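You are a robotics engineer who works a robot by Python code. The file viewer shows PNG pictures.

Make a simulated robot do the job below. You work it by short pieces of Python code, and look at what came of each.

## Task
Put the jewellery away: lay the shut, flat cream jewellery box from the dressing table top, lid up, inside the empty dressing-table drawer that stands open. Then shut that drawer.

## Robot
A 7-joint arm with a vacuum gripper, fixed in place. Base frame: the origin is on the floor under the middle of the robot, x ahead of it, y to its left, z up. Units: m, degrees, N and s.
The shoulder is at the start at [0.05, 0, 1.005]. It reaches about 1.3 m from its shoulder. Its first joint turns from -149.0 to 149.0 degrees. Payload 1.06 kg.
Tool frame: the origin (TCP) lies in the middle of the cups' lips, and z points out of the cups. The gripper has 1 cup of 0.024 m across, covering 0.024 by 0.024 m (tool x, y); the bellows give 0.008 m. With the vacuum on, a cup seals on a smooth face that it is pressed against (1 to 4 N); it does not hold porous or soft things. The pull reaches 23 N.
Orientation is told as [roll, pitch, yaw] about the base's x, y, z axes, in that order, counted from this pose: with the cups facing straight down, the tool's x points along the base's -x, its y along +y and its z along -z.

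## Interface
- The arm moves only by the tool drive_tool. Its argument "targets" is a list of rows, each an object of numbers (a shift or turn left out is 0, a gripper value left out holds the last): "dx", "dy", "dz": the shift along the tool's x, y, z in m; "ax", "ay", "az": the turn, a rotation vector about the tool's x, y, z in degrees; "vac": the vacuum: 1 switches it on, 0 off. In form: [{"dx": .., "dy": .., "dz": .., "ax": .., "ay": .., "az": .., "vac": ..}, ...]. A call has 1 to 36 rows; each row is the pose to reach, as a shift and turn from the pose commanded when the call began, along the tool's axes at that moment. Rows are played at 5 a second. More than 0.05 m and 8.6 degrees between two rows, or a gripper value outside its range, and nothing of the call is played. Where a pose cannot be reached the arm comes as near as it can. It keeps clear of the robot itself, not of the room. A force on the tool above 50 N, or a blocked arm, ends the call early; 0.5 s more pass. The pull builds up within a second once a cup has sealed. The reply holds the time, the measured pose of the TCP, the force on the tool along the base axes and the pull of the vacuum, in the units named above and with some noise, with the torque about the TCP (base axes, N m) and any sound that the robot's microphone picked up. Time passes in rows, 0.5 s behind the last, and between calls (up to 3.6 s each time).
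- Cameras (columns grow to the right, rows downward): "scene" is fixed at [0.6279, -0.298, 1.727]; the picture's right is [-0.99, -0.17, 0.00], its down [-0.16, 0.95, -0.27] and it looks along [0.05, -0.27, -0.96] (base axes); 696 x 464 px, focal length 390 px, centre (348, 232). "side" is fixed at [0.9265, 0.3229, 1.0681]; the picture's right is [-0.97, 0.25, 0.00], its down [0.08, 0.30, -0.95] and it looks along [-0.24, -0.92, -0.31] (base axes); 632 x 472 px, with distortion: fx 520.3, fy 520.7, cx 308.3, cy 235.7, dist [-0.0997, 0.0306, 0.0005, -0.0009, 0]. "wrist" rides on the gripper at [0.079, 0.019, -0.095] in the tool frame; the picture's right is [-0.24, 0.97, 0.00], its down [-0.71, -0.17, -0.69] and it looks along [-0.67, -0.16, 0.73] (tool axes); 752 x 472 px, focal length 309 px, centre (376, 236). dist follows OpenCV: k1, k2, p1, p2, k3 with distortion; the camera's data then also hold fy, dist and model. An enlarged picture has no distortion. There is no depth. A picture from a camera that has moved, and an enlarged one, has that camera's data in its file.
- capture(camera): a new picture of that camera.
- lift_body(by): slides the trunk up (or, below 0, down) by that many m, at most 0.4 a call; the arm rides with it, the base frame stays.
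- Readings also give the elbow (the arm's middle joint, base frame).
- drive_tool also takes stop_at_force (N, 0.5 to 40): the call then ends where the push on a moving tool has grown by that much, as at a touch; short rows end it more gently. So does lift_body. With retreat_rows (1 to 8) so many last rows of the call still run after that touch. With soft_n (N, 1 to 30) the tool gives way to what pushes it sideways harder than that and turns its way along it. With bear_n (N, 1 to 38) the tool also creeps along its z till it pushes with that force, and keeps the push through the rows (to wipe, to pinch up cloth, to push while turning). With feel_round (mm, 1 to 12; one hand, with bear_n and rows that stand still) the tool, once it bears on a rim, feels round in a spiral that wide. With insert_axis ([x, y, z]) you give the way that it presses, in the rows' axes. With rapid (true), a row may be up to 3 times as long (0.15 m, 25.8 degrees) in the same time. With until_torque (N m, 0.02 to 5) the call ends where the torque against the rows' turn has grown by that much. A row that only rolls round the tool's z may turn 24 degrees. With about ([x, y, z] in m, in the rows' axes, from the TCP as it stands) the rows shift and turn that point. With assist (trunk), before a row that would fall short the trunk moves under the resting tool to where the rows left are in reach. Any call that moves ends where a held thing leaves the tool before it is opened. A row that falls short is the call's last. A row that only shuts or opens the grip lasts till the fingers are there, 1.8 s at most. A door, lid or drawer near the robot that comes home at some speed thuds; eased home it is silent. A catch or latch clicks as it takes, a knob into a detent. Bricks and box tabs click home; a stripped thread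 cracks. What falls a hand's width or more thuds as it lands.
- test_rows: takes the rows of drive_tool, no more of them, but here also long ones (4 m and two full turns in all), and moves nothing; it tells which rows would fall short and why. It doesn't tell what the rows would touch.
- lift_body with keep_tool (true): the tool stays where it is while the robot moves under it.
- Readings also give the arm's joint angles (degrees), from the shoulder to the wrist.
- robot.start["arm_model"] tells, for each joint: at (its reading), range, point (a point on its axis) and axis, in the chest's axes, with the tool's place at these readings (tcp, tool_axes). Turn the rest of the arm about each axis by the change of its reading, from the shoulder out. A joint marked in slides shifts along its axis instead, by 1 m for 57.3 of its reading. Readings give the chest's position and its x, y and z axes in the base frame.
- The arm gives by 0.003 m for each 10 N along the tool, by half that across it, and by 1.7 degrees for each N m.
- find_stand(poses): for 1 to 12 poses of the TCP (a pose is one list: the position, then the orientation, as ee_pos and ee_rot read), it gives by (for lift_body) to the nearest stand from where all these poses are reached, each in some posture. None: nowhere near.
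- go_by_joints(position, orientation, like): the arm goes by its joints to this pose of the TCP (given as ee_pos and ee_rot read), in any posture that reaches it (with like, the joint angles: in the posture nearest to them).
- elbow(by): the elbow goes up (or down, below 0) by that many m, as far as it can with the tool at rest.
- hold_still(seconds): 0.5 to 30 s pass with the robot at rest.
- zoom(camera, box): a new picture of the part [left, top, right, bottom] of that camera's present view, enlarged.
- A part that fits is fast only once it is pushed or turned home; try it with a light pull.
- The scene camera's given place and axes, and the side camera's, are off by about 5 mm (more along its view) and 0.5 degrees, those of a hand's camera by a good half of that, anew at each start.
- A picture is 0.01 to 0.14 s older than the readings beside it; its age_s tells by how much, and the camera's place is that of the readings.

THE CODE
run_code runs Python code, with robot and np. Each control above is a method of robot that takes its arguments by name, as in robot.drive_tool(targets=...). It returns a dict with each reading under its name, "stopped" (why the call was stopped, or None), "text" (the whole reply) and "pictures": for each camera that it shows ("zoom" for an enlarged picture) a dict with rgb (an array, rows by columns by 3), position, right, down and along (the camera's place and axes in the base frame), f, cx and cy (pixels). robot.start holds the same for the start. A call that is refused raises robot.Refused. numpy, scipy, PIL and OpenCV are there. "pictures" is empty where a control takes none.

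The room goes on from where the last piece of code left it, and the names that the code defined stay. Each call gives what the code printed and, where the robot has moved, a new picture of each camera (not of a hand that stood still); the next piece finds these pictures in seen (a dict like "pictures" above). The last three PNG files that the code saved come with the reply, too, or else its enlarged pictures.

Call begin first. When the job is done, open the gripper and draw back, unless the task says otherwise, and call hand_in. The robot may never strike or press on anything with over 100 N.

Request:
begin()

```text
The code runs in /workdir/runs/start0.
time: 0.0
ee_pos: [0.5164, -0.4897, 1.0046]
ee_rot: [0.0, 0.0, -0.1]
wrist_force: [0.1, -0.1, 0.2]
torque: [0.0, -0.01, 0.02]
pull: 0.1
joint angles: [46.4, 105.9, 6.4, 6.4, 0.0, -105.9, -46.3]
elbow: [0.4499, -0.4197, 1.1709]
trunk travel left (down, up): [-0.5, 0.21]
chest position: [0.0004, -0.0005, 1.0039]
chest axes: [[1.0, -0.0004, 0.0], [0.0004, 1.0, 0.0], [0.0, 0.0, 1.0]]
at 0 s; pictures: scene, wrist, side
```

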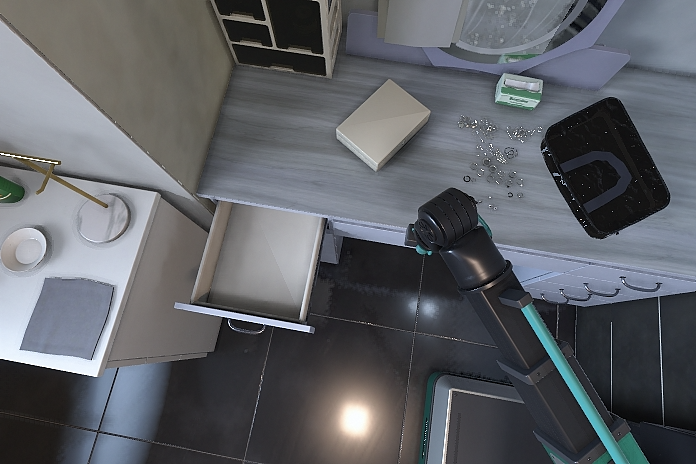

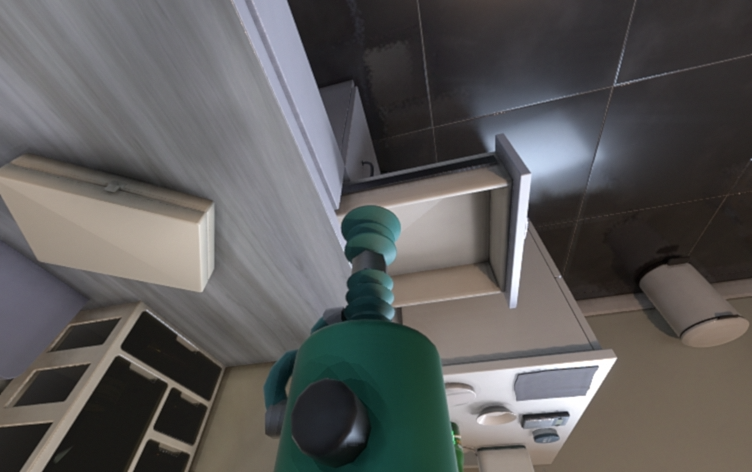

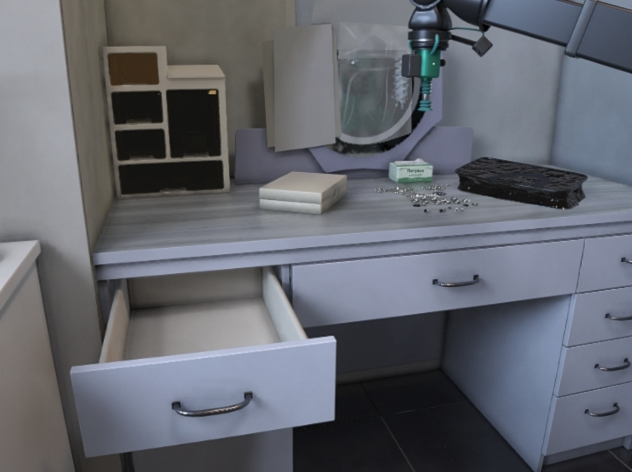

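```python
import json
print({k:v for k,v in robot.start.items() if k not in('pictures',)})
for c,p in robot.start['pictures'].items():
    print(c,{k:v for k,v in p.items() if k!='rgb'})
z1=robot.zoom(camera='scene',box=[310,60,460,190])
z2=robot.zoom(camera='scene',box=[160,180,350,350])
z3=robot.zoom(camera='side',box=[240,150,370,230])
```

```text
{'stopped': None, 'text': 'time: 0.0\nee_pos: [0.5164, -0.4897, 1.0046]\nee_rot: [0.0, 0.0, -0.1]\nwrist_force: [0.1, -0.1, 0.2]\ntorque: [0.0, -0.01, 0.02]\npull: 0.1\njoint angles: [46.4, 105.9, 6.4, 6.4, 0.0, -105.9, -46.3]\nelbow: [0.4499, -0.4197, 1.1709]\ntrunk travel left (down, up): [-0.5, 0.21]\nchest position: [0.0004, -0.0005, 1.0039]\nchest axes: [[1.0, -0.0004, 0.0], [0.0004, 1.0, 0.0], [0.0, 0.0, 1.0]]', 'time': 0.0, 'ee_pos': [0.5164, -0.4897, 1.0046], 'ee_rot': [0.0, 0.0, -0.1], 'wrist_force': [0.1, -0.1, 0.2], 'torque': [0.0, -0.01, 0.02], 'pull': 0.1, 'joint angles': [46.4, 105.9, 6.4, 6.4, 0.0, -105.9, -46.3], 'elbow': [0.4499, -0.4197, 1.1709], 'trunk travel left (down, up)': [-0.5, 0.21], 'chest position': [0.0004, -0.0005, 1.0039], 'chest axes': [[1.0, -0.0004, 0.0], [0.0004, 1.0, 0.0], [0.0, 0.0, 1.0]], 'arm_model': {'at': [46.37, 105.9, 6.38, 6.38, 0.0, -105.9, -46.35], 'range': [[-147.0, 147.0], [38.0, 138.0], [0.0, 18.0], [0.0, 18.0], [-164.0, 164.0], [-115.0, 115.0], [-172.0, 172.0]], 'point': [[0.05, 0.0, -0.1299], [0.05, 0.0, 0.0001], [0.3628, -0.3281, 0.1292], [0.45, -0.4196, 0.1652], [0.45, -0.4196, 0.1652], [0.5164, -0.4892, 0.1926], [0.5164, -0.4892, 0.1276]], 'axis': [[0.0, 0.0, -1.0], [-0.7239, -0.6899, 0.0001], [0.6636, -0.6962, 0.274], [0.6636, -0.6962, 0.274], [0.6636, -0.6962, 0.274], [-0.7239, -0.6899, 0.0001], [-0.0001, -0.0001, -1.0]], 'slides': [False, False, True, True, False, False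, False], 'tcp': [0.5164, -0.4892, -0.0004], 'tool_axes': [[-1.0, 0.0004, 0.0001], [0.0004, 1.0, -0.0001], [-0.0001, -0.0001, -1.0]]}}
scene {'position': array([ 0.6279, -0.298 ,  1.727 ]), 'right': array([-0.9861, -0.1664,  0.    ]), 'down': array([-0.1601,  0.9488, -0.2722]), 'along': array([ 0.0453, -0.2685, -0.9622]), 'f': 389.7, 'cx': 348.0, 'cy': 232.0, 'age_s': 0.042}
wrist {'position': array([ 0.4361, -0.4711,  1.0994]), 'right': array([2.373e-01, 9.714e-01, 7.000e-04]), 'down': array([ 0.7075, -0.1733,  0.6851]), 'along': array([ 0.6658, -0.1621, -0.7284]), 'f': 309.0, 'cx': 376.0, 'cy': 236.0, 'age_s': 0.036}
side {'position': array([0.9265, 0.3229, 1.0681]), 'right': array([-0.9688,  0.2478,  0.    ]), 'down': array([ 0.0757,  0.296 , -0.9522]), 'along': array([-0.236 , -0.9225, -0.3056]), 'f': 520.3, 'cx': 308.3, 'cy': 235.7, 'fy': 520.7, 'dist': array([-0.0997,  0.0306,  0.0005, -0.0009,  0.    ]), 'model': 'radial', 'age_s': 0.053}
at 0 s; pictures: 002_zoom.png, 003_zoom.png, 004_zoom.png
```

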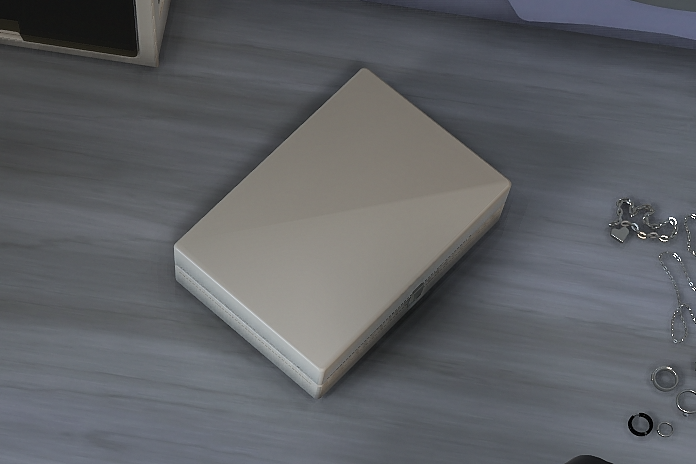

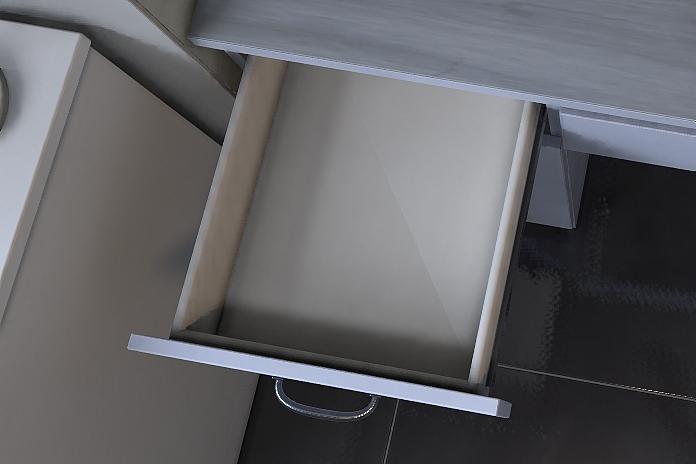

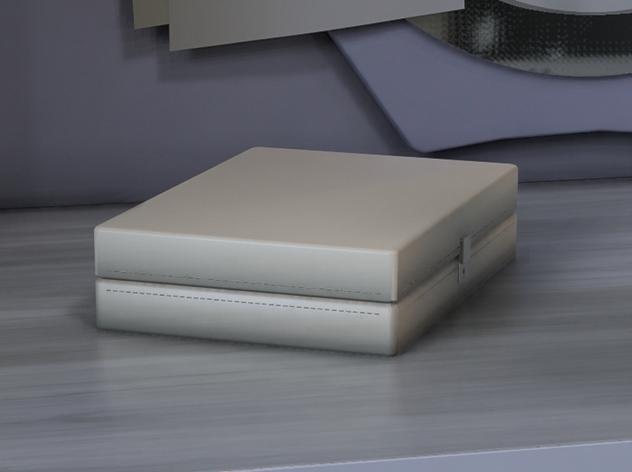

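```python
import cv2
from scipy.spatial.transform import Rotation as Rot
def ray(p,uv):
    u,v=uv
    if 'dist' in p and p['dist'] is not None:
        K=np.array([[p['f'],0,p['cx']],[0,p.get('fy',p['f']),p['cy']],[0,0,1]])
        x,y=cv2.undistortPoints(np.array([[[u,v]]],float),K,np.array(p['dist']))[0,0]
    else:
        x=(u-p['cx'])/p['f'];y=(v-p['cy'])/p.get('fy',p['f'])
    d=np.array(p['right'])*x+np.array(p['down'])*y+np.array(p['along'])
    return np.array(p['position']),d/np.linalg.norm(d)
def tri(*obs):
    A=np.zeros((3,3));b=np.zeros(3);rs=[]
    for p,uv in obs:
        o,d=ray(p,uv);M=np.eye(3)-np.outer(d,d);A+=M;b+=M@o;rs.append((o,M))
    X=np.linalg.solve(A,b)
    return X.round(4),[round(float(np.linalg.norm(M@(X-o))),4) for o,M in rs]
def onz(p,uv,z):
    o,d=ray(p,uv);return (o+d*(z-o[2])/d[2]).round(4)
def proj(p,X):
    r=np.array(X)-p['position'];x=r@p['right']/(r@p['along']);y=r@p['down']/(r@p['along'])
    return np.array([p['cx']+p['f']*x,p['cy']+p.get('fy',p['f'])*y]).round(1)
Z1=z1['pictures']['zoom'];Z2=z2['pictures']['zoom'];Z3=z3['pictures']['zoom']
for Z in (Z1,Z2,Z3): print({k:v for k,v in Z.items() if k!='rgb'})
W0=robot.start['pictures']['wrist']
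print(tri((Z1,(174,245)),(Z3,(94,227))))
print(tri((Z1,(323,371)),(Z3,(395,250))))
print(tri((Z1,(512,184)),(Z3,(518,165))))
print(tri((Z1,(364,67)),(Z3,(254,146))))
print('bottom',tri((Z1,(320,399)),(Z3,(394,356))))
z4=robot.zoom(camera='side',box=[50,240,370,472]);Z4=z4['pictures']['zoom']
z5=robot.zoom(camera='wrist',box=[320,110,560,330]);Z5=z5['pictures']['zoom']
```

```text
{'position': array([ 0.6279, -0.298 ,  1.727 ]), 'right': array([-0.9861, -0.1664,  0.    ]), 'down': array([-0.1601,  0.9488, -0.2722]), 'along': array([ 0.0453, -0.2685, -0.9622]), 'f': 1391.0, 'cx': 215.9, 'cy': 613.9, 'age_s': 0.042}
{'position': array([ 0.6279, -0.298 ,  1.727 ]), 'right': array([-0.9861, -0.1664,  0.    ]), 'down': array([-0.1601,  0.9488, -0.2722]), 'along': array([ 0.0453, -0.2685, -0.9622]), 'f': 1063.7, 'cx': 601.8, 'cy': 141.9, 'age_s': 0.042}
{'position': array([0.9265, 0.3229, 1.0681]), 'right': array([-0.9688,  0.2478,  0.    ]), 'down': array([ 0.0757,  0.296 , -0.9522]), 'along': array([-0.236 , -0.9225, -0.3056]), 'f': 2518.4, 'cx': 331.9, 'cy': 457.9, 'age_s': 0.053}
(array([ 0.7481, -0.8284,  0.81  ]), [0.0008, 0.0008])
(array([ 0.6245, -0.7456,  0.8104]), [0.0007, 0.0007])
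(array([ 0.5073, -0.9216,  0.8098]), [0.0003, 0.0003])
(array([ 0.6311, -1.0044,  0.8105]), [0.0003, 0.0003])
bottom (array([ 0.6237, -0.747 ,  0.7604]), [0.0003, 0.0003])
at 0 s; pictures: 005_zoom.png, 006_zoom.png
```

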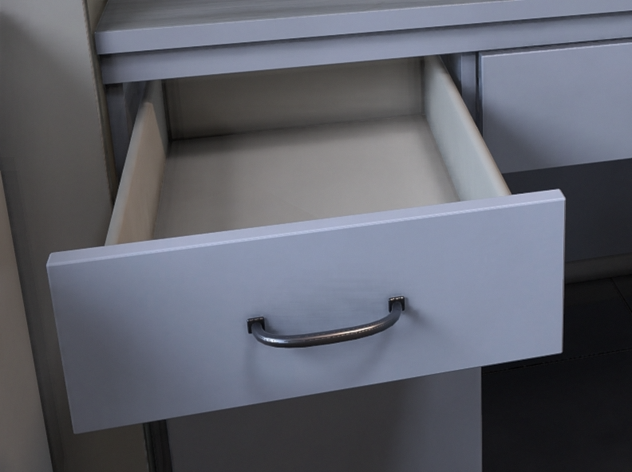

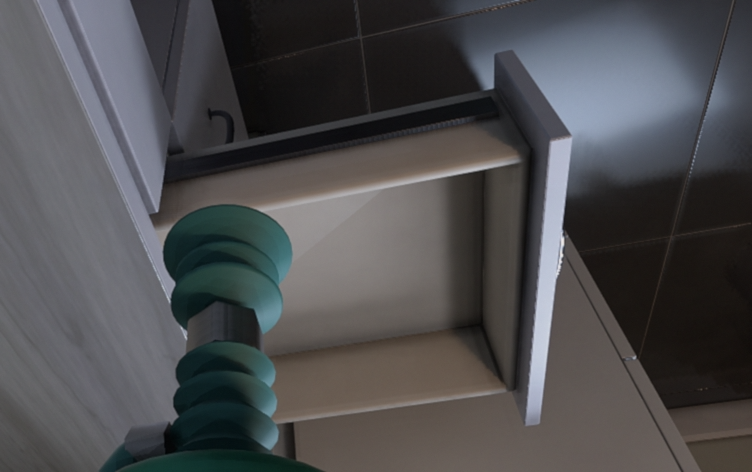

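```python
print('front top outer left',tri((Z2,(128,349)),(Z4,(47,266)),(Z5,(540,422))))
print('front top outer right',tri((Z2,(497,415)),(Z4,(565,198)),(Z5,(571,137))))
print('front top inner left',tri((Z2,(132,334)),(Z4,(50,254)),(Z5,(526,424))))
print('front top inner right',tri((Z2,(500,399)),(Z4,(559,189)),(Z5,(551,139))))
print('front bottom outer right',tri((Z2,(509,418)),(Z4,(562,352)),(Z5,(512,50))))
print('floor front left',tri((Z2,(217,333)),(Z5,(482,325))))
print('side top left front',tri((Z2,(172,332)),(Z5,(513,391))))
print('side top right front',tri((Z2,(475,384)),(Z5,(522,160))))
print('table corner',tri((Z2,(188,37)),(Z4,(95,32))))
print('handle',tri((Z2,(277,378)),(Z4,(256,323))),tri((Z2,(376,396)),(Z4,(397,303))))
for uv in [(188,37),(400,72),(696,121)]: print(onz(Z2,uv,0.76))
for uv in [(250,57),(172,332),(260,58),(180,330),(524,102),(534,103),(470,382),(480,384)]: print(uv,onz(Z2,uv,0.69))
```

```text
front top outer left (array([ 1.0847, -0.3058,  0.7013]), [0.0022, 0.0028, 0.0021])
front top outer right (array([ 0.7279, -0.3057,  0.702 ]), [0.001, 0.0035, 0.0026])
front top inner left (array([ 1.085 , -0.32  ,  0.7015]), [0.0022, 0.0025, 0.002])
front top inner right (array([ 0.7276, -0.3197,  0.7017]), [0.0017, 0.0028, 0.0016])
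front bottom outer right (array([ 0.7282, -0.3056,  0.5659]), [0.0013, 0.0036, 0.0026])
floor front left (array([ 1.0442, -0.3383,  0.5969]), [0.0022, 0.0022])
side top left front (array([ 1.0566, -0.3287,  0.6809]), [0.0023, 0.0023])
side top right front (array([ 0.7569, -0.3316,  0.6833]), [0.0003, 0.0003])
table corner (array([ 1.0865, -0.6053,  0.7597]), [0.0012, 0.0012])
handle (array([ 0.957 , -0.3051,  0.6331]), [0.0033, 0.0033]) (array([ 0.8558, -0.3043,  0.6325]), [0.0027, 0.0027])
[ 1.0876 -0.6054  0.76  ]
[ 0.8766 -0.6045  0.76  ]
[ 0.5886 -0.6031  0.76  ]
(250, 57) [ 1.0515 -0.6169  0.69  ]
(172, 332) [ 1.0538 -0.3305  0.69  ]
(260, 58) [ 1.041  -0.6175  0.69  ]
(180, 330) [ 1.0467 -0.3337  0.69  ]
(524, 102) [ 0.7624 -0.616   0.69  ]
(534, 103) [ 0.7521 -0.6166  0.69  ]
(470, 382) [ 0.761  -0.3322  0.69  ]
(480, 384) [ 0.7512 -0.3319  0.69  ]
at 0 s; pictures: none, as the robot has not moved
```

```python
R0=np.diag([-1.,1,-1])
def Rm(e): return Rot.from_euler('xyz',e,degrees=True).as_matrix()@R0
last=robot.start
def cur(): return np.array(last['ee_pos']),Rm(last['ee_rot'])
def rows_to(pos,rot=None,step=0.03,astep=6,vac=None,ease=True):
    p,R=cur();Rt=R if rot is None else Rm(rot)
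    d=R.T@(np.array(pos)-p);rv=Rot.from_matrix(R.T@Rt).as_rotvec(degrees=True)
    k=1.5 if ease else 1
    n=int(max(1,np.ceil(k*np.linalg.norm(d)/step),np.ceil(k*np.linalg.norm(rv)/astep)))
    n=min(n,36)
    rows=[]
    for i in range(1,n+1):
        s=i/n
        if ease: s=3*s*s-2*s**3
        r=dict(zip(['dx','dy','dz','ax','ay','az'],[float(x) for x in np.r_[d*s,rv*s]]))
        if vac is not None: r['vac']=vac
        rows.append(r)
    return rows
def show(r): print(r['text'],'| stopped:',r['stopped'],'\n')
def drive(rows,**kw):
    global last
    last=robot.drive_tool(targets=rows,**kw);show(last);return last
def move(pos,rot=None,step=0.03,astep=6,vac=None,ease=True,**kw):
    return drive(rows_to(pos,rot,step,astep,vac,ease),**kw)
print(robot.find_stand(poses=[[0.628,-0.875,0.81,0,0,0],[0.628,-0.875,0.92,0,0,0],[0.904,-0.47,0.9,0,0,-56],[0.904,-0.47,0.645,0,0,-56]])['text'])
rows=rows_to([0.628,-0.875,0.93],[0,0,0])
print(robot.test_rows(targets=rows)['text'])
```

```text
by: None
every row is in reach
at 0 s; pictures: scene, wrist, side
```

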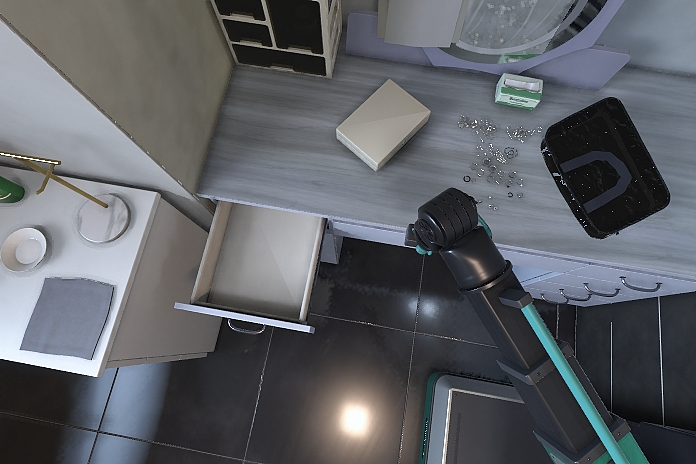

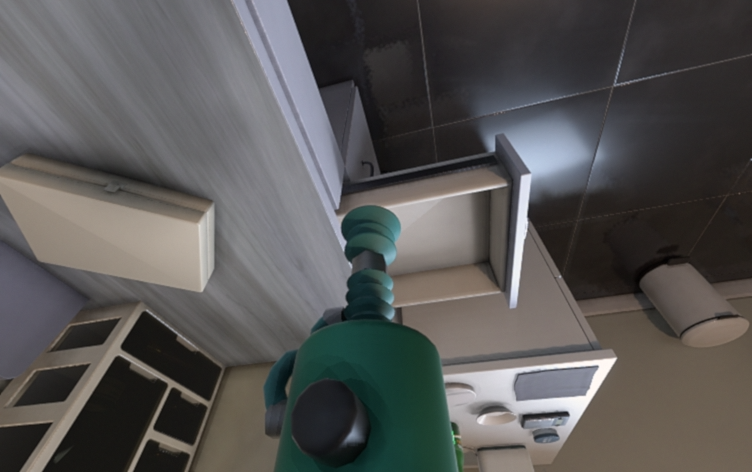

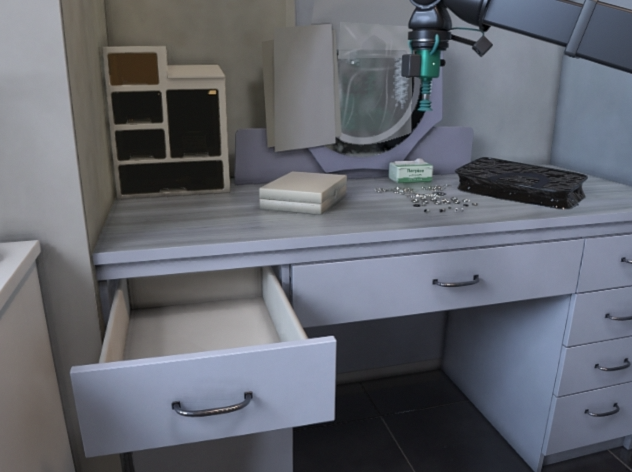

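```python
for P in [[0.628,-0.875,0.81,0,0,0],[0.628,-0.875,0.92,0,0,0],[0.904,-0.47,0.9,0,0,-56],[0.904,-0.47,0.645,0,0,-56],[0.904,-0.47,0.645,0,0,0],[0.904,-0.47,0.645,0,0,124]]:
    print(P,robot.find_stand(poses=[P])['text'], robot.test_rows(targets=rows_to(P[:3],P[3:]))['text'])
```

```text
[0.628, -0.875, 0.81, 0, 0, 0] by: None every row is in reach
[0.628, -0.875, 0.92, 0, 0, 0] by: None every row is in reach
[0.904, -0.47, 0.9, 0, 0, -56] by: 0.0 every row is in reach
[0.904, -0.47, 0.645, 0, 0, -56] by: -0.1 every row is in reach
[0.904, -0.47, 0.645, 0, 0, 0] by: -0.1 every row is in reach
[0.904, -0.47, 0.645, 0, 0, 124] by: -0.1 every row is in reach
at 0 s; pictures: scene, wrist, side
```

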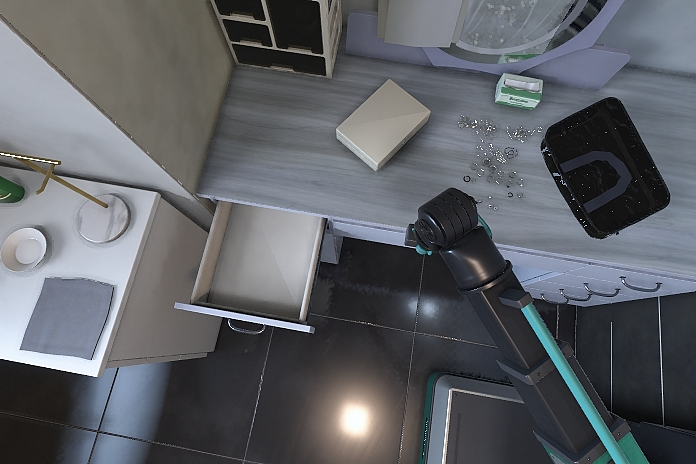

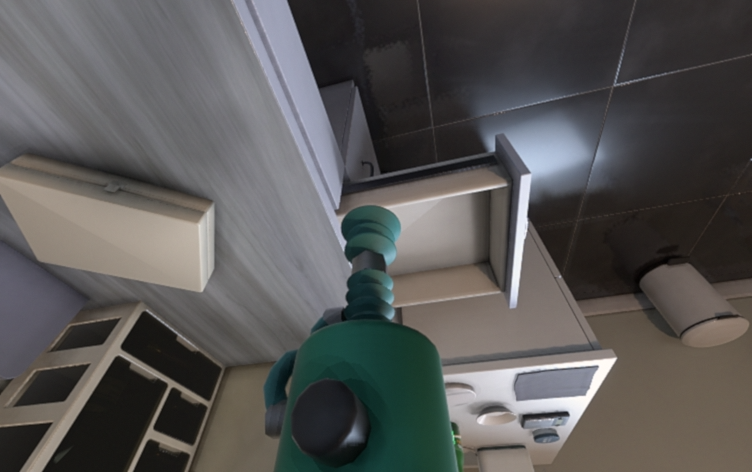

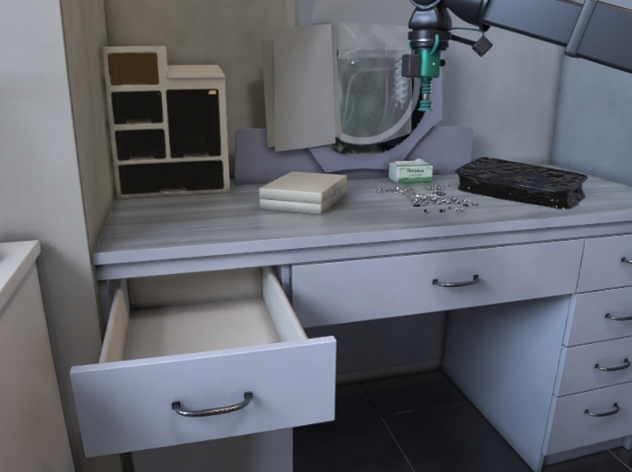

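```python
S=robot.start['pictures']['scene'];D=robot.start['pictures']['side']
a=tri((S,(384,42)),(D,(275,151)));b=tri((S,(450,47)),(D,(335,143)))
print(a,b)
if max(a[0][1],b[0][1])<-1.0:
    move([0.628,-0.875,0.91],[0,0,0])
```

```text
(array([ 0.6615, -1.0834,  0.8541]), [0.0004, 0.0004]) (array([ 0.4881, -1.0828,  0.8701]), [0.001, 0.001])
time: 4.7
ee_pos: [0.6302, -0.8742, 0.9091]
ee_rot: [0.0, 0.0, -0.1]
wrist_force: [-0.1, -0.6, 1.1]
torque: [-0.01, -0.03, 0.01]
pull: 0.1
joint angles: [56.5, 95.4, 16.4, 16.4, 0.0, -95.4, -56.4]
elbow: [0.5741, -0.7902, 1.0912]
joints allow a turn about the tool's z of: [220.0, -110.0]
trunk travel left (down, up): [-0.5, 0.21]
chest position: [0.0004, -0.0006, 1.0039]
chest axes: [[1.0, 0.0, 0.0], [0.0, 1.0, 0.0001], [0.0, -0.0001, 1.0]] | stopped: None
at 5 s; pictures: scene, wrist, side
```

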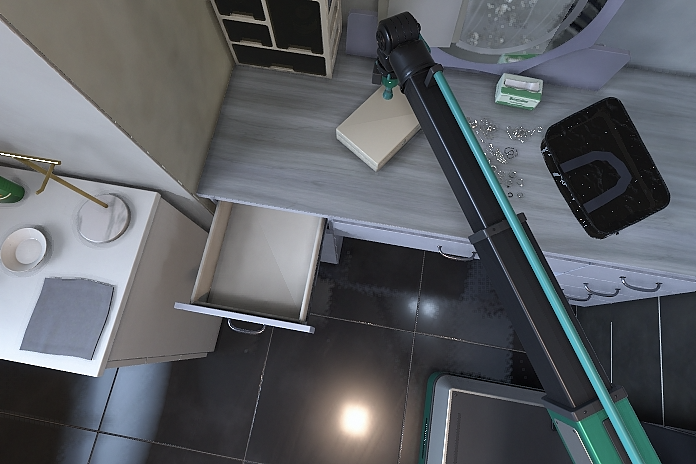

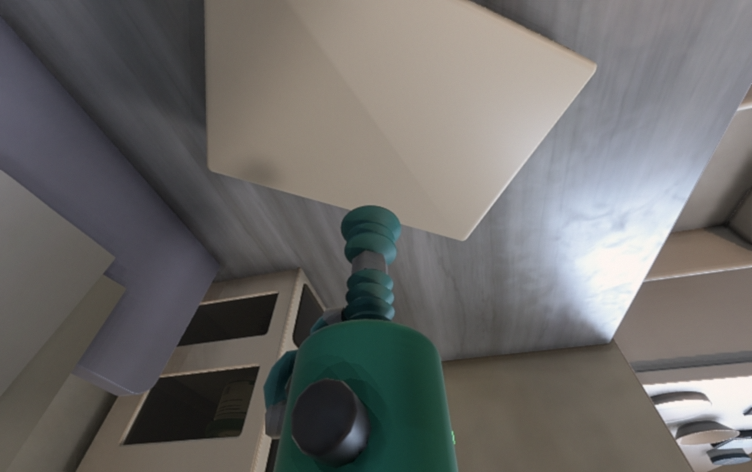

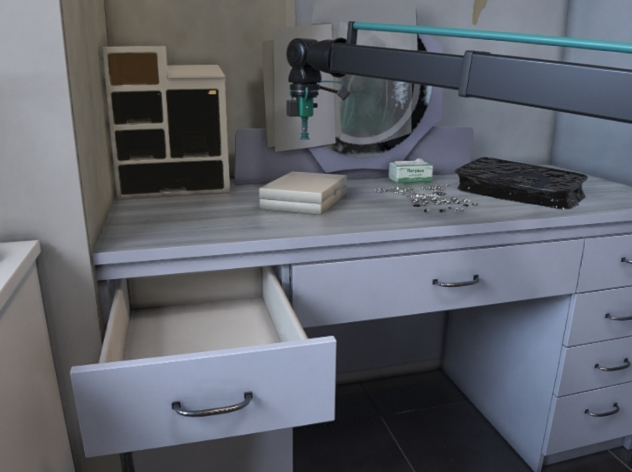

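```python
W=seen['wrist']
for uv in [(209,170),(465,241),(598,66)]: print(onz(W,uv,0.81))
print(tri((W,(209,170)),(Z1,(364,67)),(Z3,(254,146))))
print(tri((W,(465,241)),(Z1,(174,245)),(Z3,(94,227))))
print(tri((W,(598,66)),(Z1,(323,371)),(Z3,(395,250))))
last=robot.hold_still(seconds=1.0);show(last)
```

```text
[ 0.6367 -0.9981  0.81  ]
[ 0.7522 -0.8228  0.81  ]
[ 0.6288 -0.7436  0.81  ]
(array([ 0.633 , -0.9982,  0.8133]), [0.0033, 0.0037, 0.0018])
(array([ 0.7484, -0.8247,  0.8125]), [0.0016, 0.0022, 0.0019])
(array([ 0.6258, -0.7447,  0.8116]), [0.0022, 0.0008, 0.002])
time: 5.7
ee_pos: [0.63, -0.8739, 0.9088]
ee_rot: [0.0, 0.0, -0.1]
wrist_force: [0.2, 0.0, -0.1]
mean force: [-0.04, 0.17, -0.01]
torque: [0.01, 0.01, 0.01]
pull: 0.1
joint angles: [56.5, 95.3, 16.4, 16.4, 0.0, -95.3, -56.4]
elbow: [0.5721, -0.7921, 1.0944]
trunk travel left (down, up): [-0.5, 0.21]
chest position: [0.0004, -0.0006, 1.0039]
chest axes: [[1.0, 0.0, 0.0], [0.0, 1.0, 0.0001], [0.0, -0.0001, 1.0]] | stopped: None
at 6 s; pictures: scene, wrist, side
```

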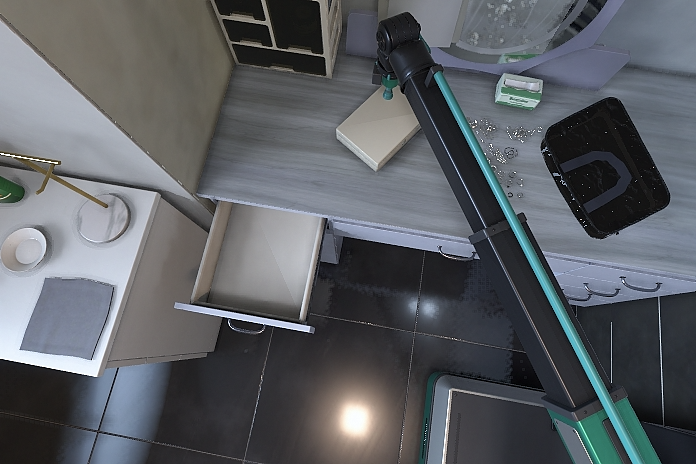

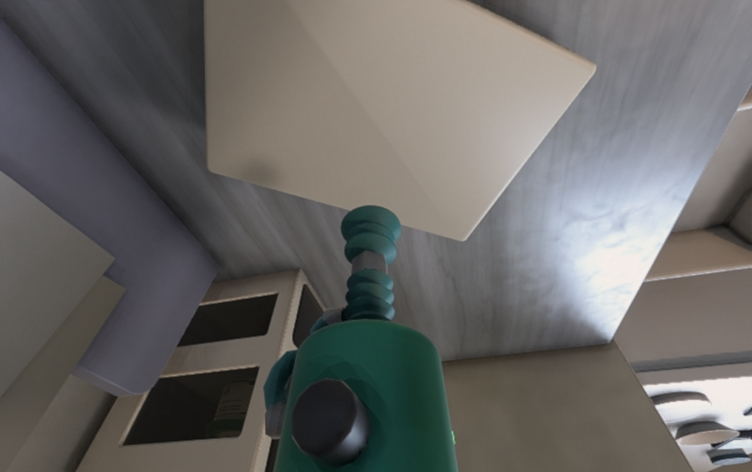

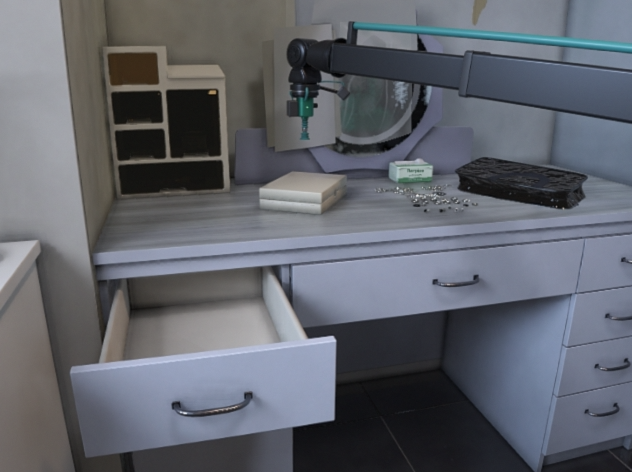

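```python
move([0.631,-0.872,0.828],[0,0,0],step=0.02)
move([0.631,-0.872,0.798],[0,0,0],step=0.002,ease=False,stop_at_force=3)
drive([{'vac':1}]*6)
```

```text
time: 7.5
ee_pos: [0.6292, -0.8717, 0.828]
ee_rot: [0.0, 0.0, -0.1]
wrist_force: [-0.9, -0.5, 0.3]
torque: [-0.01, 0.0, 0.0]
pull: 0.1
joint angles: [56.4, 90.9, 16.3, 16.3, 0.0, -90.9, -56.4]
elbow: [0.5731, -0.7913, 1.0177]
joints allow a turn about the tool's z of: [220.0, -110.0]
trunk travel left (down, up): [-0.5, 0.21]
chest position: [0.0004, -0.0006, 1.0039]
chest axes: [[1.0, 0.0, 0.0], [0.0, 1.0, 0.0001], [0.0, -0.0001, 1.0]] | stopped: None 

time: 10.9
ee_pos: [0.6302, -0.8731, 0.8069]
ee_rot: [-0.1, -0.1, -0.1]
wrist_force: [-0.5, -0.8, 1.9]
torque: [0.01, -0.01, 0.04]
pull: 0.2
joint angles: [56.4, 89.7, 16.3, 16.3, 0.0, -89.6, -56.3]
elbow: [0.5749, -0.7875, 0.9995]
joints allow a turn about the tool's z of: [220.0, -110.0]
trunk travel left (down, up): [-0.5, 0.21]
chest position: [0.0002, -0.0004, 1.0039]
chest axes: [[1.0, 0.0, 0.0002], [0.0, 1.0, -0.0001], [-0.0002, 0.0001, 1.0]]
stopped in row 15: the force on the tool changed by as much as was asked; the commanded pose now lies on the row's line, as far along as the tool got | stopped: stopped in row 15: the force on the tool changed by as much as was asked; the commanded pose now lies on the row's line, as far along as the tool got 

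time: 12.8
ee_pos: [0.6302, -0.873, 0.8067]
ee_rot: [-0.1, -0.1, 0.4]
wrist_force: [0.4, -0.6, 1.8]
mean force: [0.39, -0.37, 1.97]
torque: [-0.01, -0.03, -0.03]
pull: 23.3
joint angles: [56.4, 89.7, 16.3, 16.3, 0.0, -89.6, -56.8]
elbow: [0.5749, -0.7875, 0.9995]
joints allow a turn about the tool's z of: [220.0, -110.0]
trunk travel left (down, up): [-0.5, 0.21]
chest position: [0.0003, -0.0004, 1.0039]
chest axes: [[1.0, 0.0, 0.0001], [0.0, 1.0, -0.0002], [-0.0001, 0.0002, 1.0]] | stopped: None
at 13 s; pictures: scene, wrist, side
```

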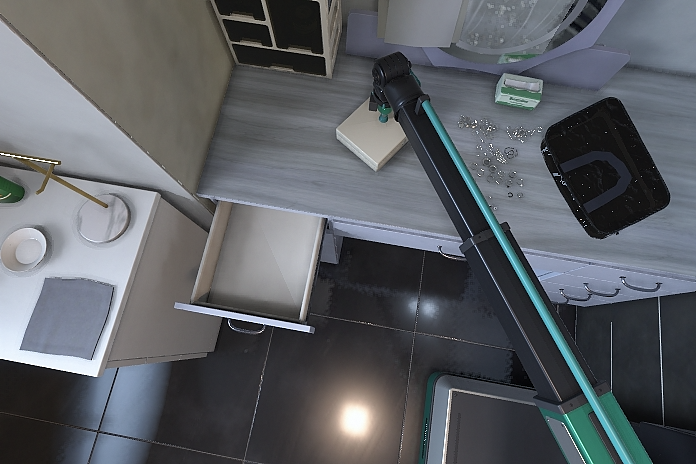

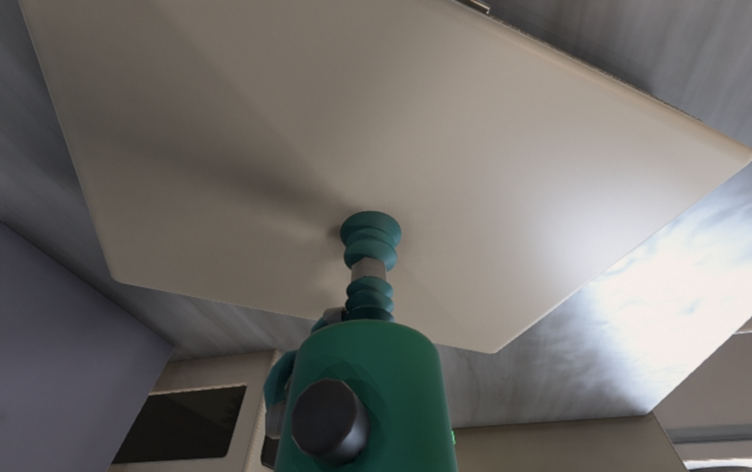

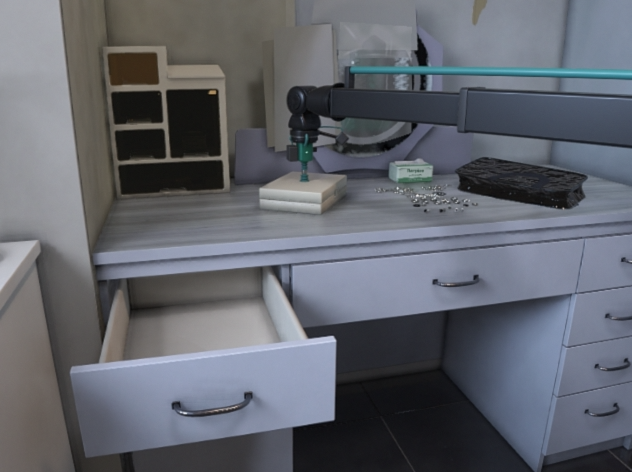

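```python
drive([{'dz':-0.002*i} for i in range(1,12)])
last=robot.hold_still(seconds=1.0);show(last)
z=robot.zoom(camera='side',box=[240,140,370,230])
```

```text
time: 15.4
ee_pos: [0.6304, -0.8737, 0.8286]
ee_rot: [-0.1, -0.1, 0.5]
wrist_force: [-0.4, 1.0, -3.0]
torque: [-0.01, 0.0, 0.03]
pull: 22.8
joint angles: [56.4, 90.9, 16.3, 16.3, 0.0, -90.8, -56.8]
elbow: [0.5738, -0.7883, 1.0215]
joints allow a turn about the tool's z of: [220.0, -110.0]
trunk travel left (down, up): [-0.5, 0.21]
chest position: [0.0005, -0.0008, 1.0039]
chest axes: [[1.0, 0.0, -0.0001], [0.0, 1.0, 0.0003], [0.0001, -0.0003, 1.0]] | stopped: None 

time: 16.4
ee_pos: [0.6303, -0.8737, 0.8286]
ee_rot: [-0.1, -0.1, 0.5]
wrist_force: [0.5, -0.4, -4.5]
mean force: [-0.19, -0.14, -3.17]
torque: [-0.03, 0.01, -0.01]
pull: 23.5
joint angles: [56.4, 90.9, 16.3, 16.3, 0.0, -90.8, -56.8]
elbow: [0.5738, -0.7883, 1.0215]
trunk travel left (down, up): [-0.5, 0.21]
chest position: [0.0005, -0.0007, 1.0039]
chest axes: [[1.0, 0.0, -0.0001], [0.0, 1.0, 0.0002], [0.0001, -0.0002, 1.0]] | stopped: None
at 16 s; pictures: scene, wrist, side, 033_zoom.png
```

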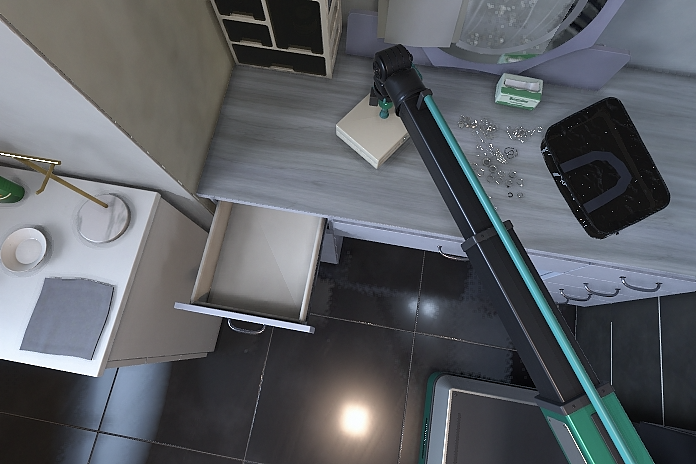

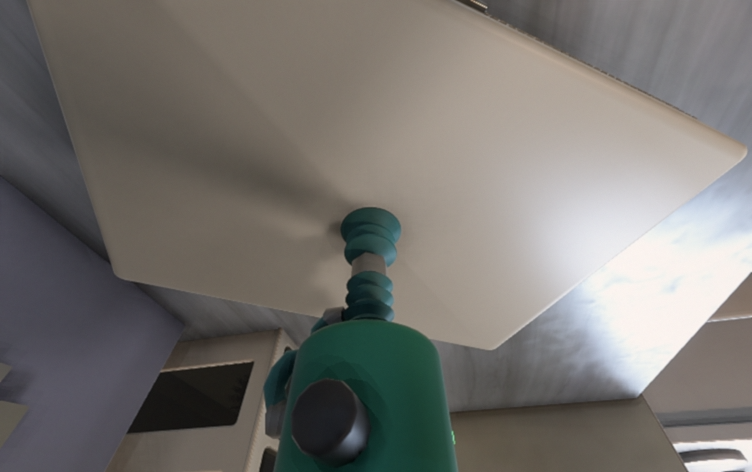

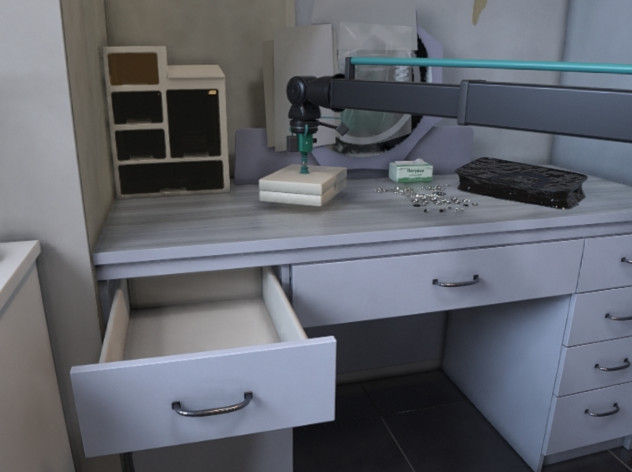

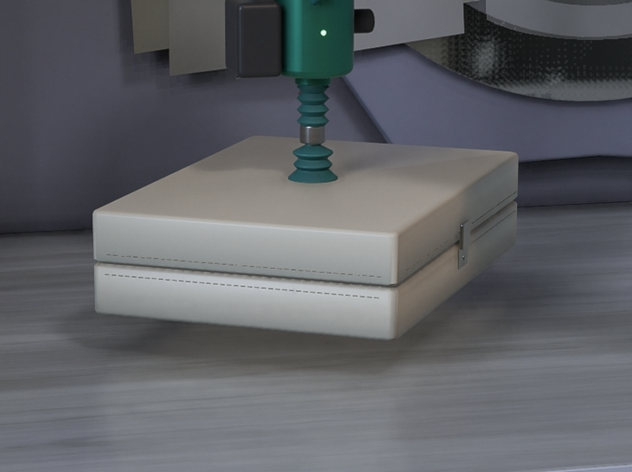

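```python
move([0.635,-0.865,0.88],[0,0,0],step=0.01)
move([0.904,-0.47,0.88],[0,0,-56],step=0.021,astep=3)
last=robot.hold_still(seconds=1.0);show(last)
za=robot.zoom(camera='scene',box=[150,150,370,350])['pictures']['zoom']
zb=robot.zoom(camera='side',box=[50,130,370,400])['pictures']['zoom']
```

```text
time: 18.3
ee_pos: [0.6354, -0.8631, 0.8795]
ee_rot: [-0.1, -0.1, -0.1]
wrist_force: [-0.4, -0.8, -3.3]
torque: [0.0, 0.0, -0.03]
pull: 23.0
joint angles: [55.9, 93.7, 16.2, 16.2, 0.0, -93.6, -55.8]
elbow: [0.5778, -0.7787, 1.067]
joints allow a turn about the tool's z of: [220.0, -110.0]
trunk travel left (down, up): [-0.5, 0.21]
chest position: [0.0005, -0.0007, 1.0039]
chest axes: [[1.0, 0.0, -0.0001], [0.0, 1.0, 0.0002], [0.0001, -0.0002, 1.0]] | stopped: None 

time: 25.7
ee_pos: [0.9044, -0.4719, 0.8814]
ee_rot: [-0.1, 0.1, -55.8]
wrist_force: [0.1, 0.4, -3.0]
torque: [0.02, 0.0, -0.03]
pull: 22.4
joint angles: [28.9, 94.1, 14.3, 14.3, 0.0, -94.2, 27.0]
elbow: [0.8193, -0.427, 1.0689]
joints allow a turn about the tool's z of: [140.0, -200.0]
trunk travel left (down, up): [-0.5, 0.21]
chest position: [0.0005, -0.0006, 1.0039]
chest axes: [[1.0, 0.0, -0.0002], [0.0, 1.0, 0.0001], [0.0002, -0.0001, 1.0]] | stopped: None 

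time: 26.7
ee_pos: [0.9046, -0.4719, 0.8812]
ee_rot: [-0.1, 0.1, -55.8]
wrist_force: [-0.2, 0.4, -2.6]
mean force: [0.11, 0.01, -3.06]
torque: [0.01, 0.0, 0.01]
pull: 23.2
joint angles: [28.9, 94.0, 14.3, 14.3, 0.0, -94.2, 27.0]
elbow: [0.8193, -0.427, 1.0689]
trunk travel left (down, up): [-0.5, 0.21]
chest position: [0.0006, -0.0006, 1.0039]
chest axes: [[1.0, 0.0, -0.0002], [0.0, 1.0, 0.0001], [0.0002, -0.0001, 1.0]] | stopped: None
at 27 s; pictures: scene, wrist, side, 038_zoom.png, 039_zoom.png
```

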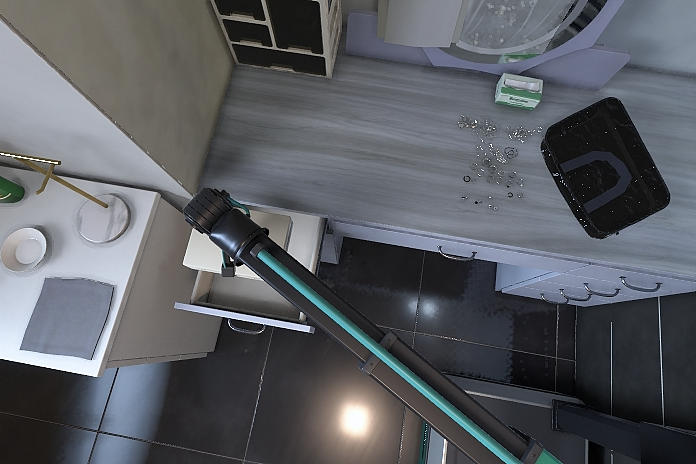

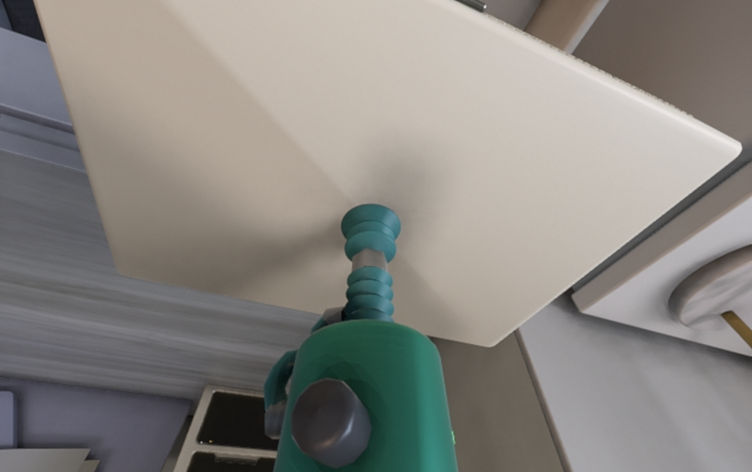

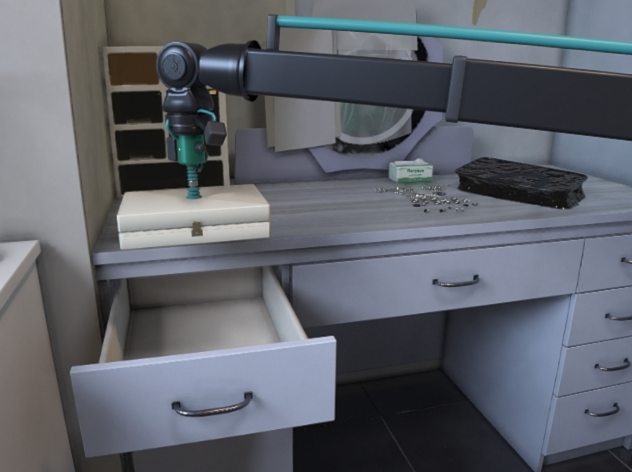

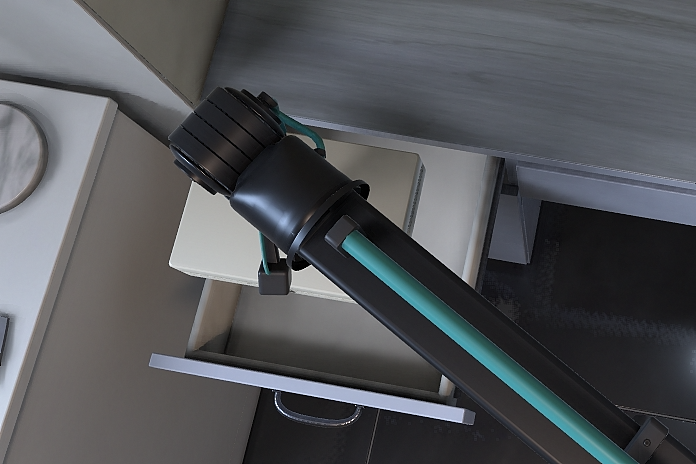

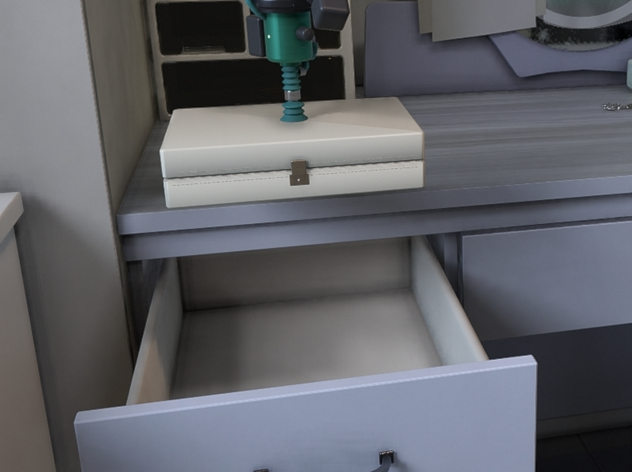

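```python
c1=tri((za,(168,265)),(zb,(160,150)));c2=tri((za,(419,153)),(zb,(396,97)))
print(c1,c2,onz(zb,(424,131),0.881),onz(zb,(173,109),0.881))
W=seen['wrist']
for uv in [(118,274),(492,348),(744,146)]: print(onz(W,uv,0.880))
if abs(c1[0][0]-1.01)<0.015 and abs(c2[0][1]+0.547)<0.015:
    move([0.904,-0.470,0.76],[0,0,-56],step=0.005,ease=False,stop_at_force=4)
```

```text
(array([ 1.014 , -0.4006,  0.8796]), [0.0018, 0.0018]) (array([ 0.802 , -0.5497,  0.88  ]), [0.0015, 0.0015]) [ 0.799  -0.4004  0.881 ] [ 1.0133 -0.5417  0.881 ]
[ 0.8031 -0.546   0.88  ]
[ 1.0125 -0.5447  0.88  ]
[ 1.0086 -0.3987  0.88  ]
time: 32.1
ee_pos: [0.9036, -0.4692, 0.7591]
ee_rot: [0.0, 0.1, -56.4]
wrist_force: [0.5, -0.1, -2.9]
torque: [-0.04, 0.01, -0.01]
pull: 22.6
joint angles: [28.7, 86.9, 14.2, 14.2, -0.1, -87.1, 27.7]
elbow: [0.8168, -0.4191, 0.9563]
joints allow a turn about the tool's z of: [140.0, -200.0]
trunk travel left (down, up): [-0.5, 0.21]
chest position: [0.0006, -0.0006, 1.0039]
chest axes: [[1.0, 0.0, -0.0002], [0.0, 1.0, 0.0001], [0.0002, -0.0001, 1.0]] | stopped: None
at 32 s; pictures: scene, wrist, side
```

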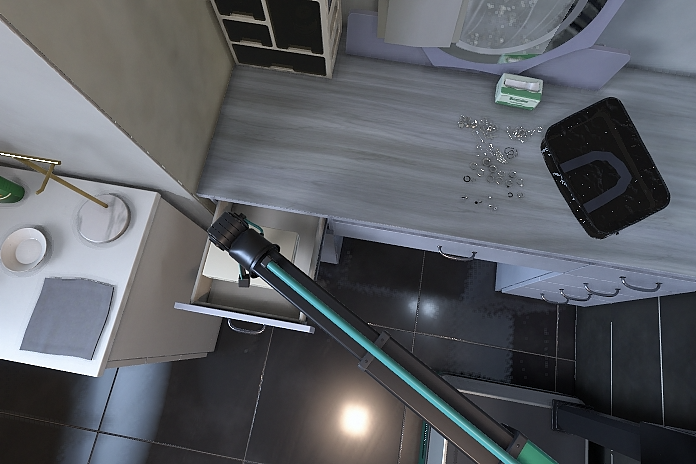

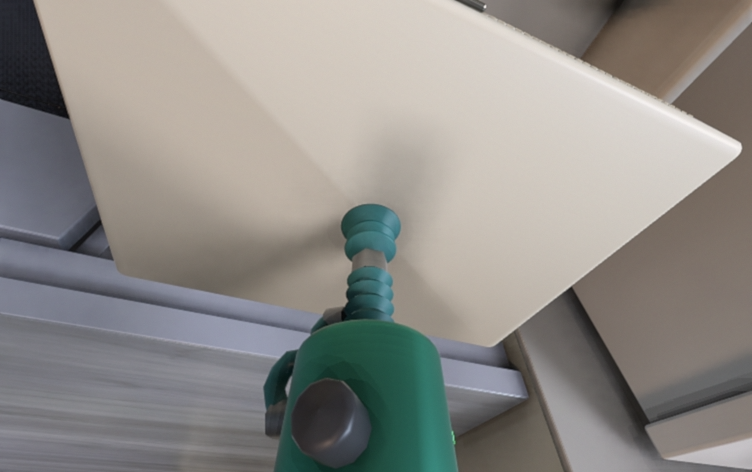

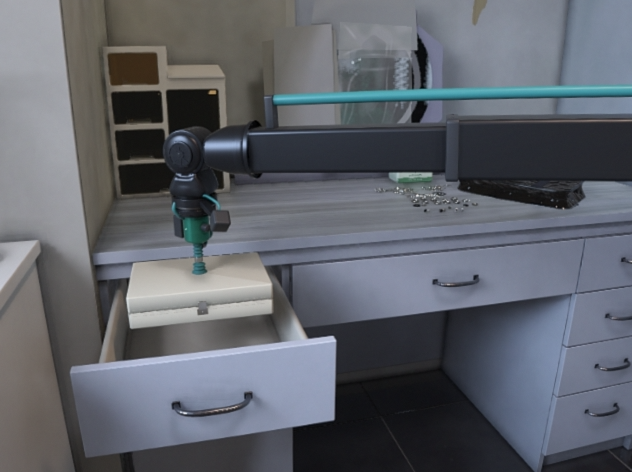

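```python
r=move([0.904,-0.470,0.672],[0,0,-56.2],step=0.004,ease=False,stop_at_force=4)
if not r['stopped']:
    r=move([0.904,-0.470,0.625],[0,0,-56.2],step=0.0015,ease=False,stop_at_force=4)
last=robot.hold_still(seconds=1.0);show(last)
za=robot.zoom(camera='scene',box=[150,180,350,350])['pictures']['zoom']
zb=robot.zoom(camera='side',box=[50,200,370,440])['pictures']['zoom']
```

```text
time: 37.0
ee_pos: [0.905, -0.4698, 0.6724]
ee_rot: [0.0, 0.1, -56.4]
wrist_force: [0.7, -0.4, -3.2]
torque: [-0.02, -0.03, 0.01]
pull: 23.1
joint angles: [28.8, 81.9, 14.5, 14.5, -0.1, -82.0, 27.6]
elbow: [0.8196, -0.4222, 0.8805]
joints allow a turn about the tool's z of: [140.0, -200.0]
trunk travel left (down, up): [-0.5, 0.21]
chest position: [0.0005, -0.0006, 1.0039]
chest axes: [[1.0, 0.0, -0.0002], [0.0, 1.0, 0.0001], [0.0002, -0.0001, 1.0]] | stopped: None 

time: 43.0
ee_pos: [0.9033, -0.4711, 0.636]
ee_rot: [-0.1, 0.1, -55.8]
wrist_force: [-0.6, 0.6, -1.3]
torque: [-0.01, -0.02, -0.04]
pull: 23.1
joint angles: [28.9, 79.8, 14.7, 14.7, 0.0, -79.9, 27.0]
elbow: [0.8194, -0.423, 0.847]
joints allow a turn about the tool's z of: [140.0, -200.0]
trunk travel left (down, up): [-0.5, 0.21]
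chest position: [0.0005, -0.0005, 1.0039]
chest axes: [[1.0, 0.0, -0.0001], [0.0, 1.0, 0.0], [0.0001, 0.0, 1.0]]
stopped in row 28: the force on the tool changed by as much as was asked; the commanded pose now lies on the row's line, as far along as the tool got | stopped: stopped in row 28: the force on the tool changed by as much as was asked; the commanded pose now lies on the row's line, as far along as the tool got 

time: 44.0
ee_pos: [0.9033, -0.4711, 0.6361]
ee_rot: [-0.1, 0.1, -55.8]
wrist_force: [-0.5, 0.1, -2.6]
mean force: [0.08, 0.22, -2.13]
torque: [-0.01, -0.01, -0.01]
pull: 22.8
joint angles: [28.9, 79.8, 14.7, 14.7, 0.0, -79.9, 27.0]
elbow: [0.8183, -0.4256, 0.8507]
trunk travel left (down, up): [-0.5, 0.21]
chest position: [0.0005, -0.0005, 1.0039]
chest axes: [[1.0, 0.0, -0.0001], [0.0, 1.0, 0.0001], [0.0001, -0.0001, 1.0]] | stopped: None
at 44 s; pictures: scene, wrist, side, 046_zoom.png, 047_zoom.png
```

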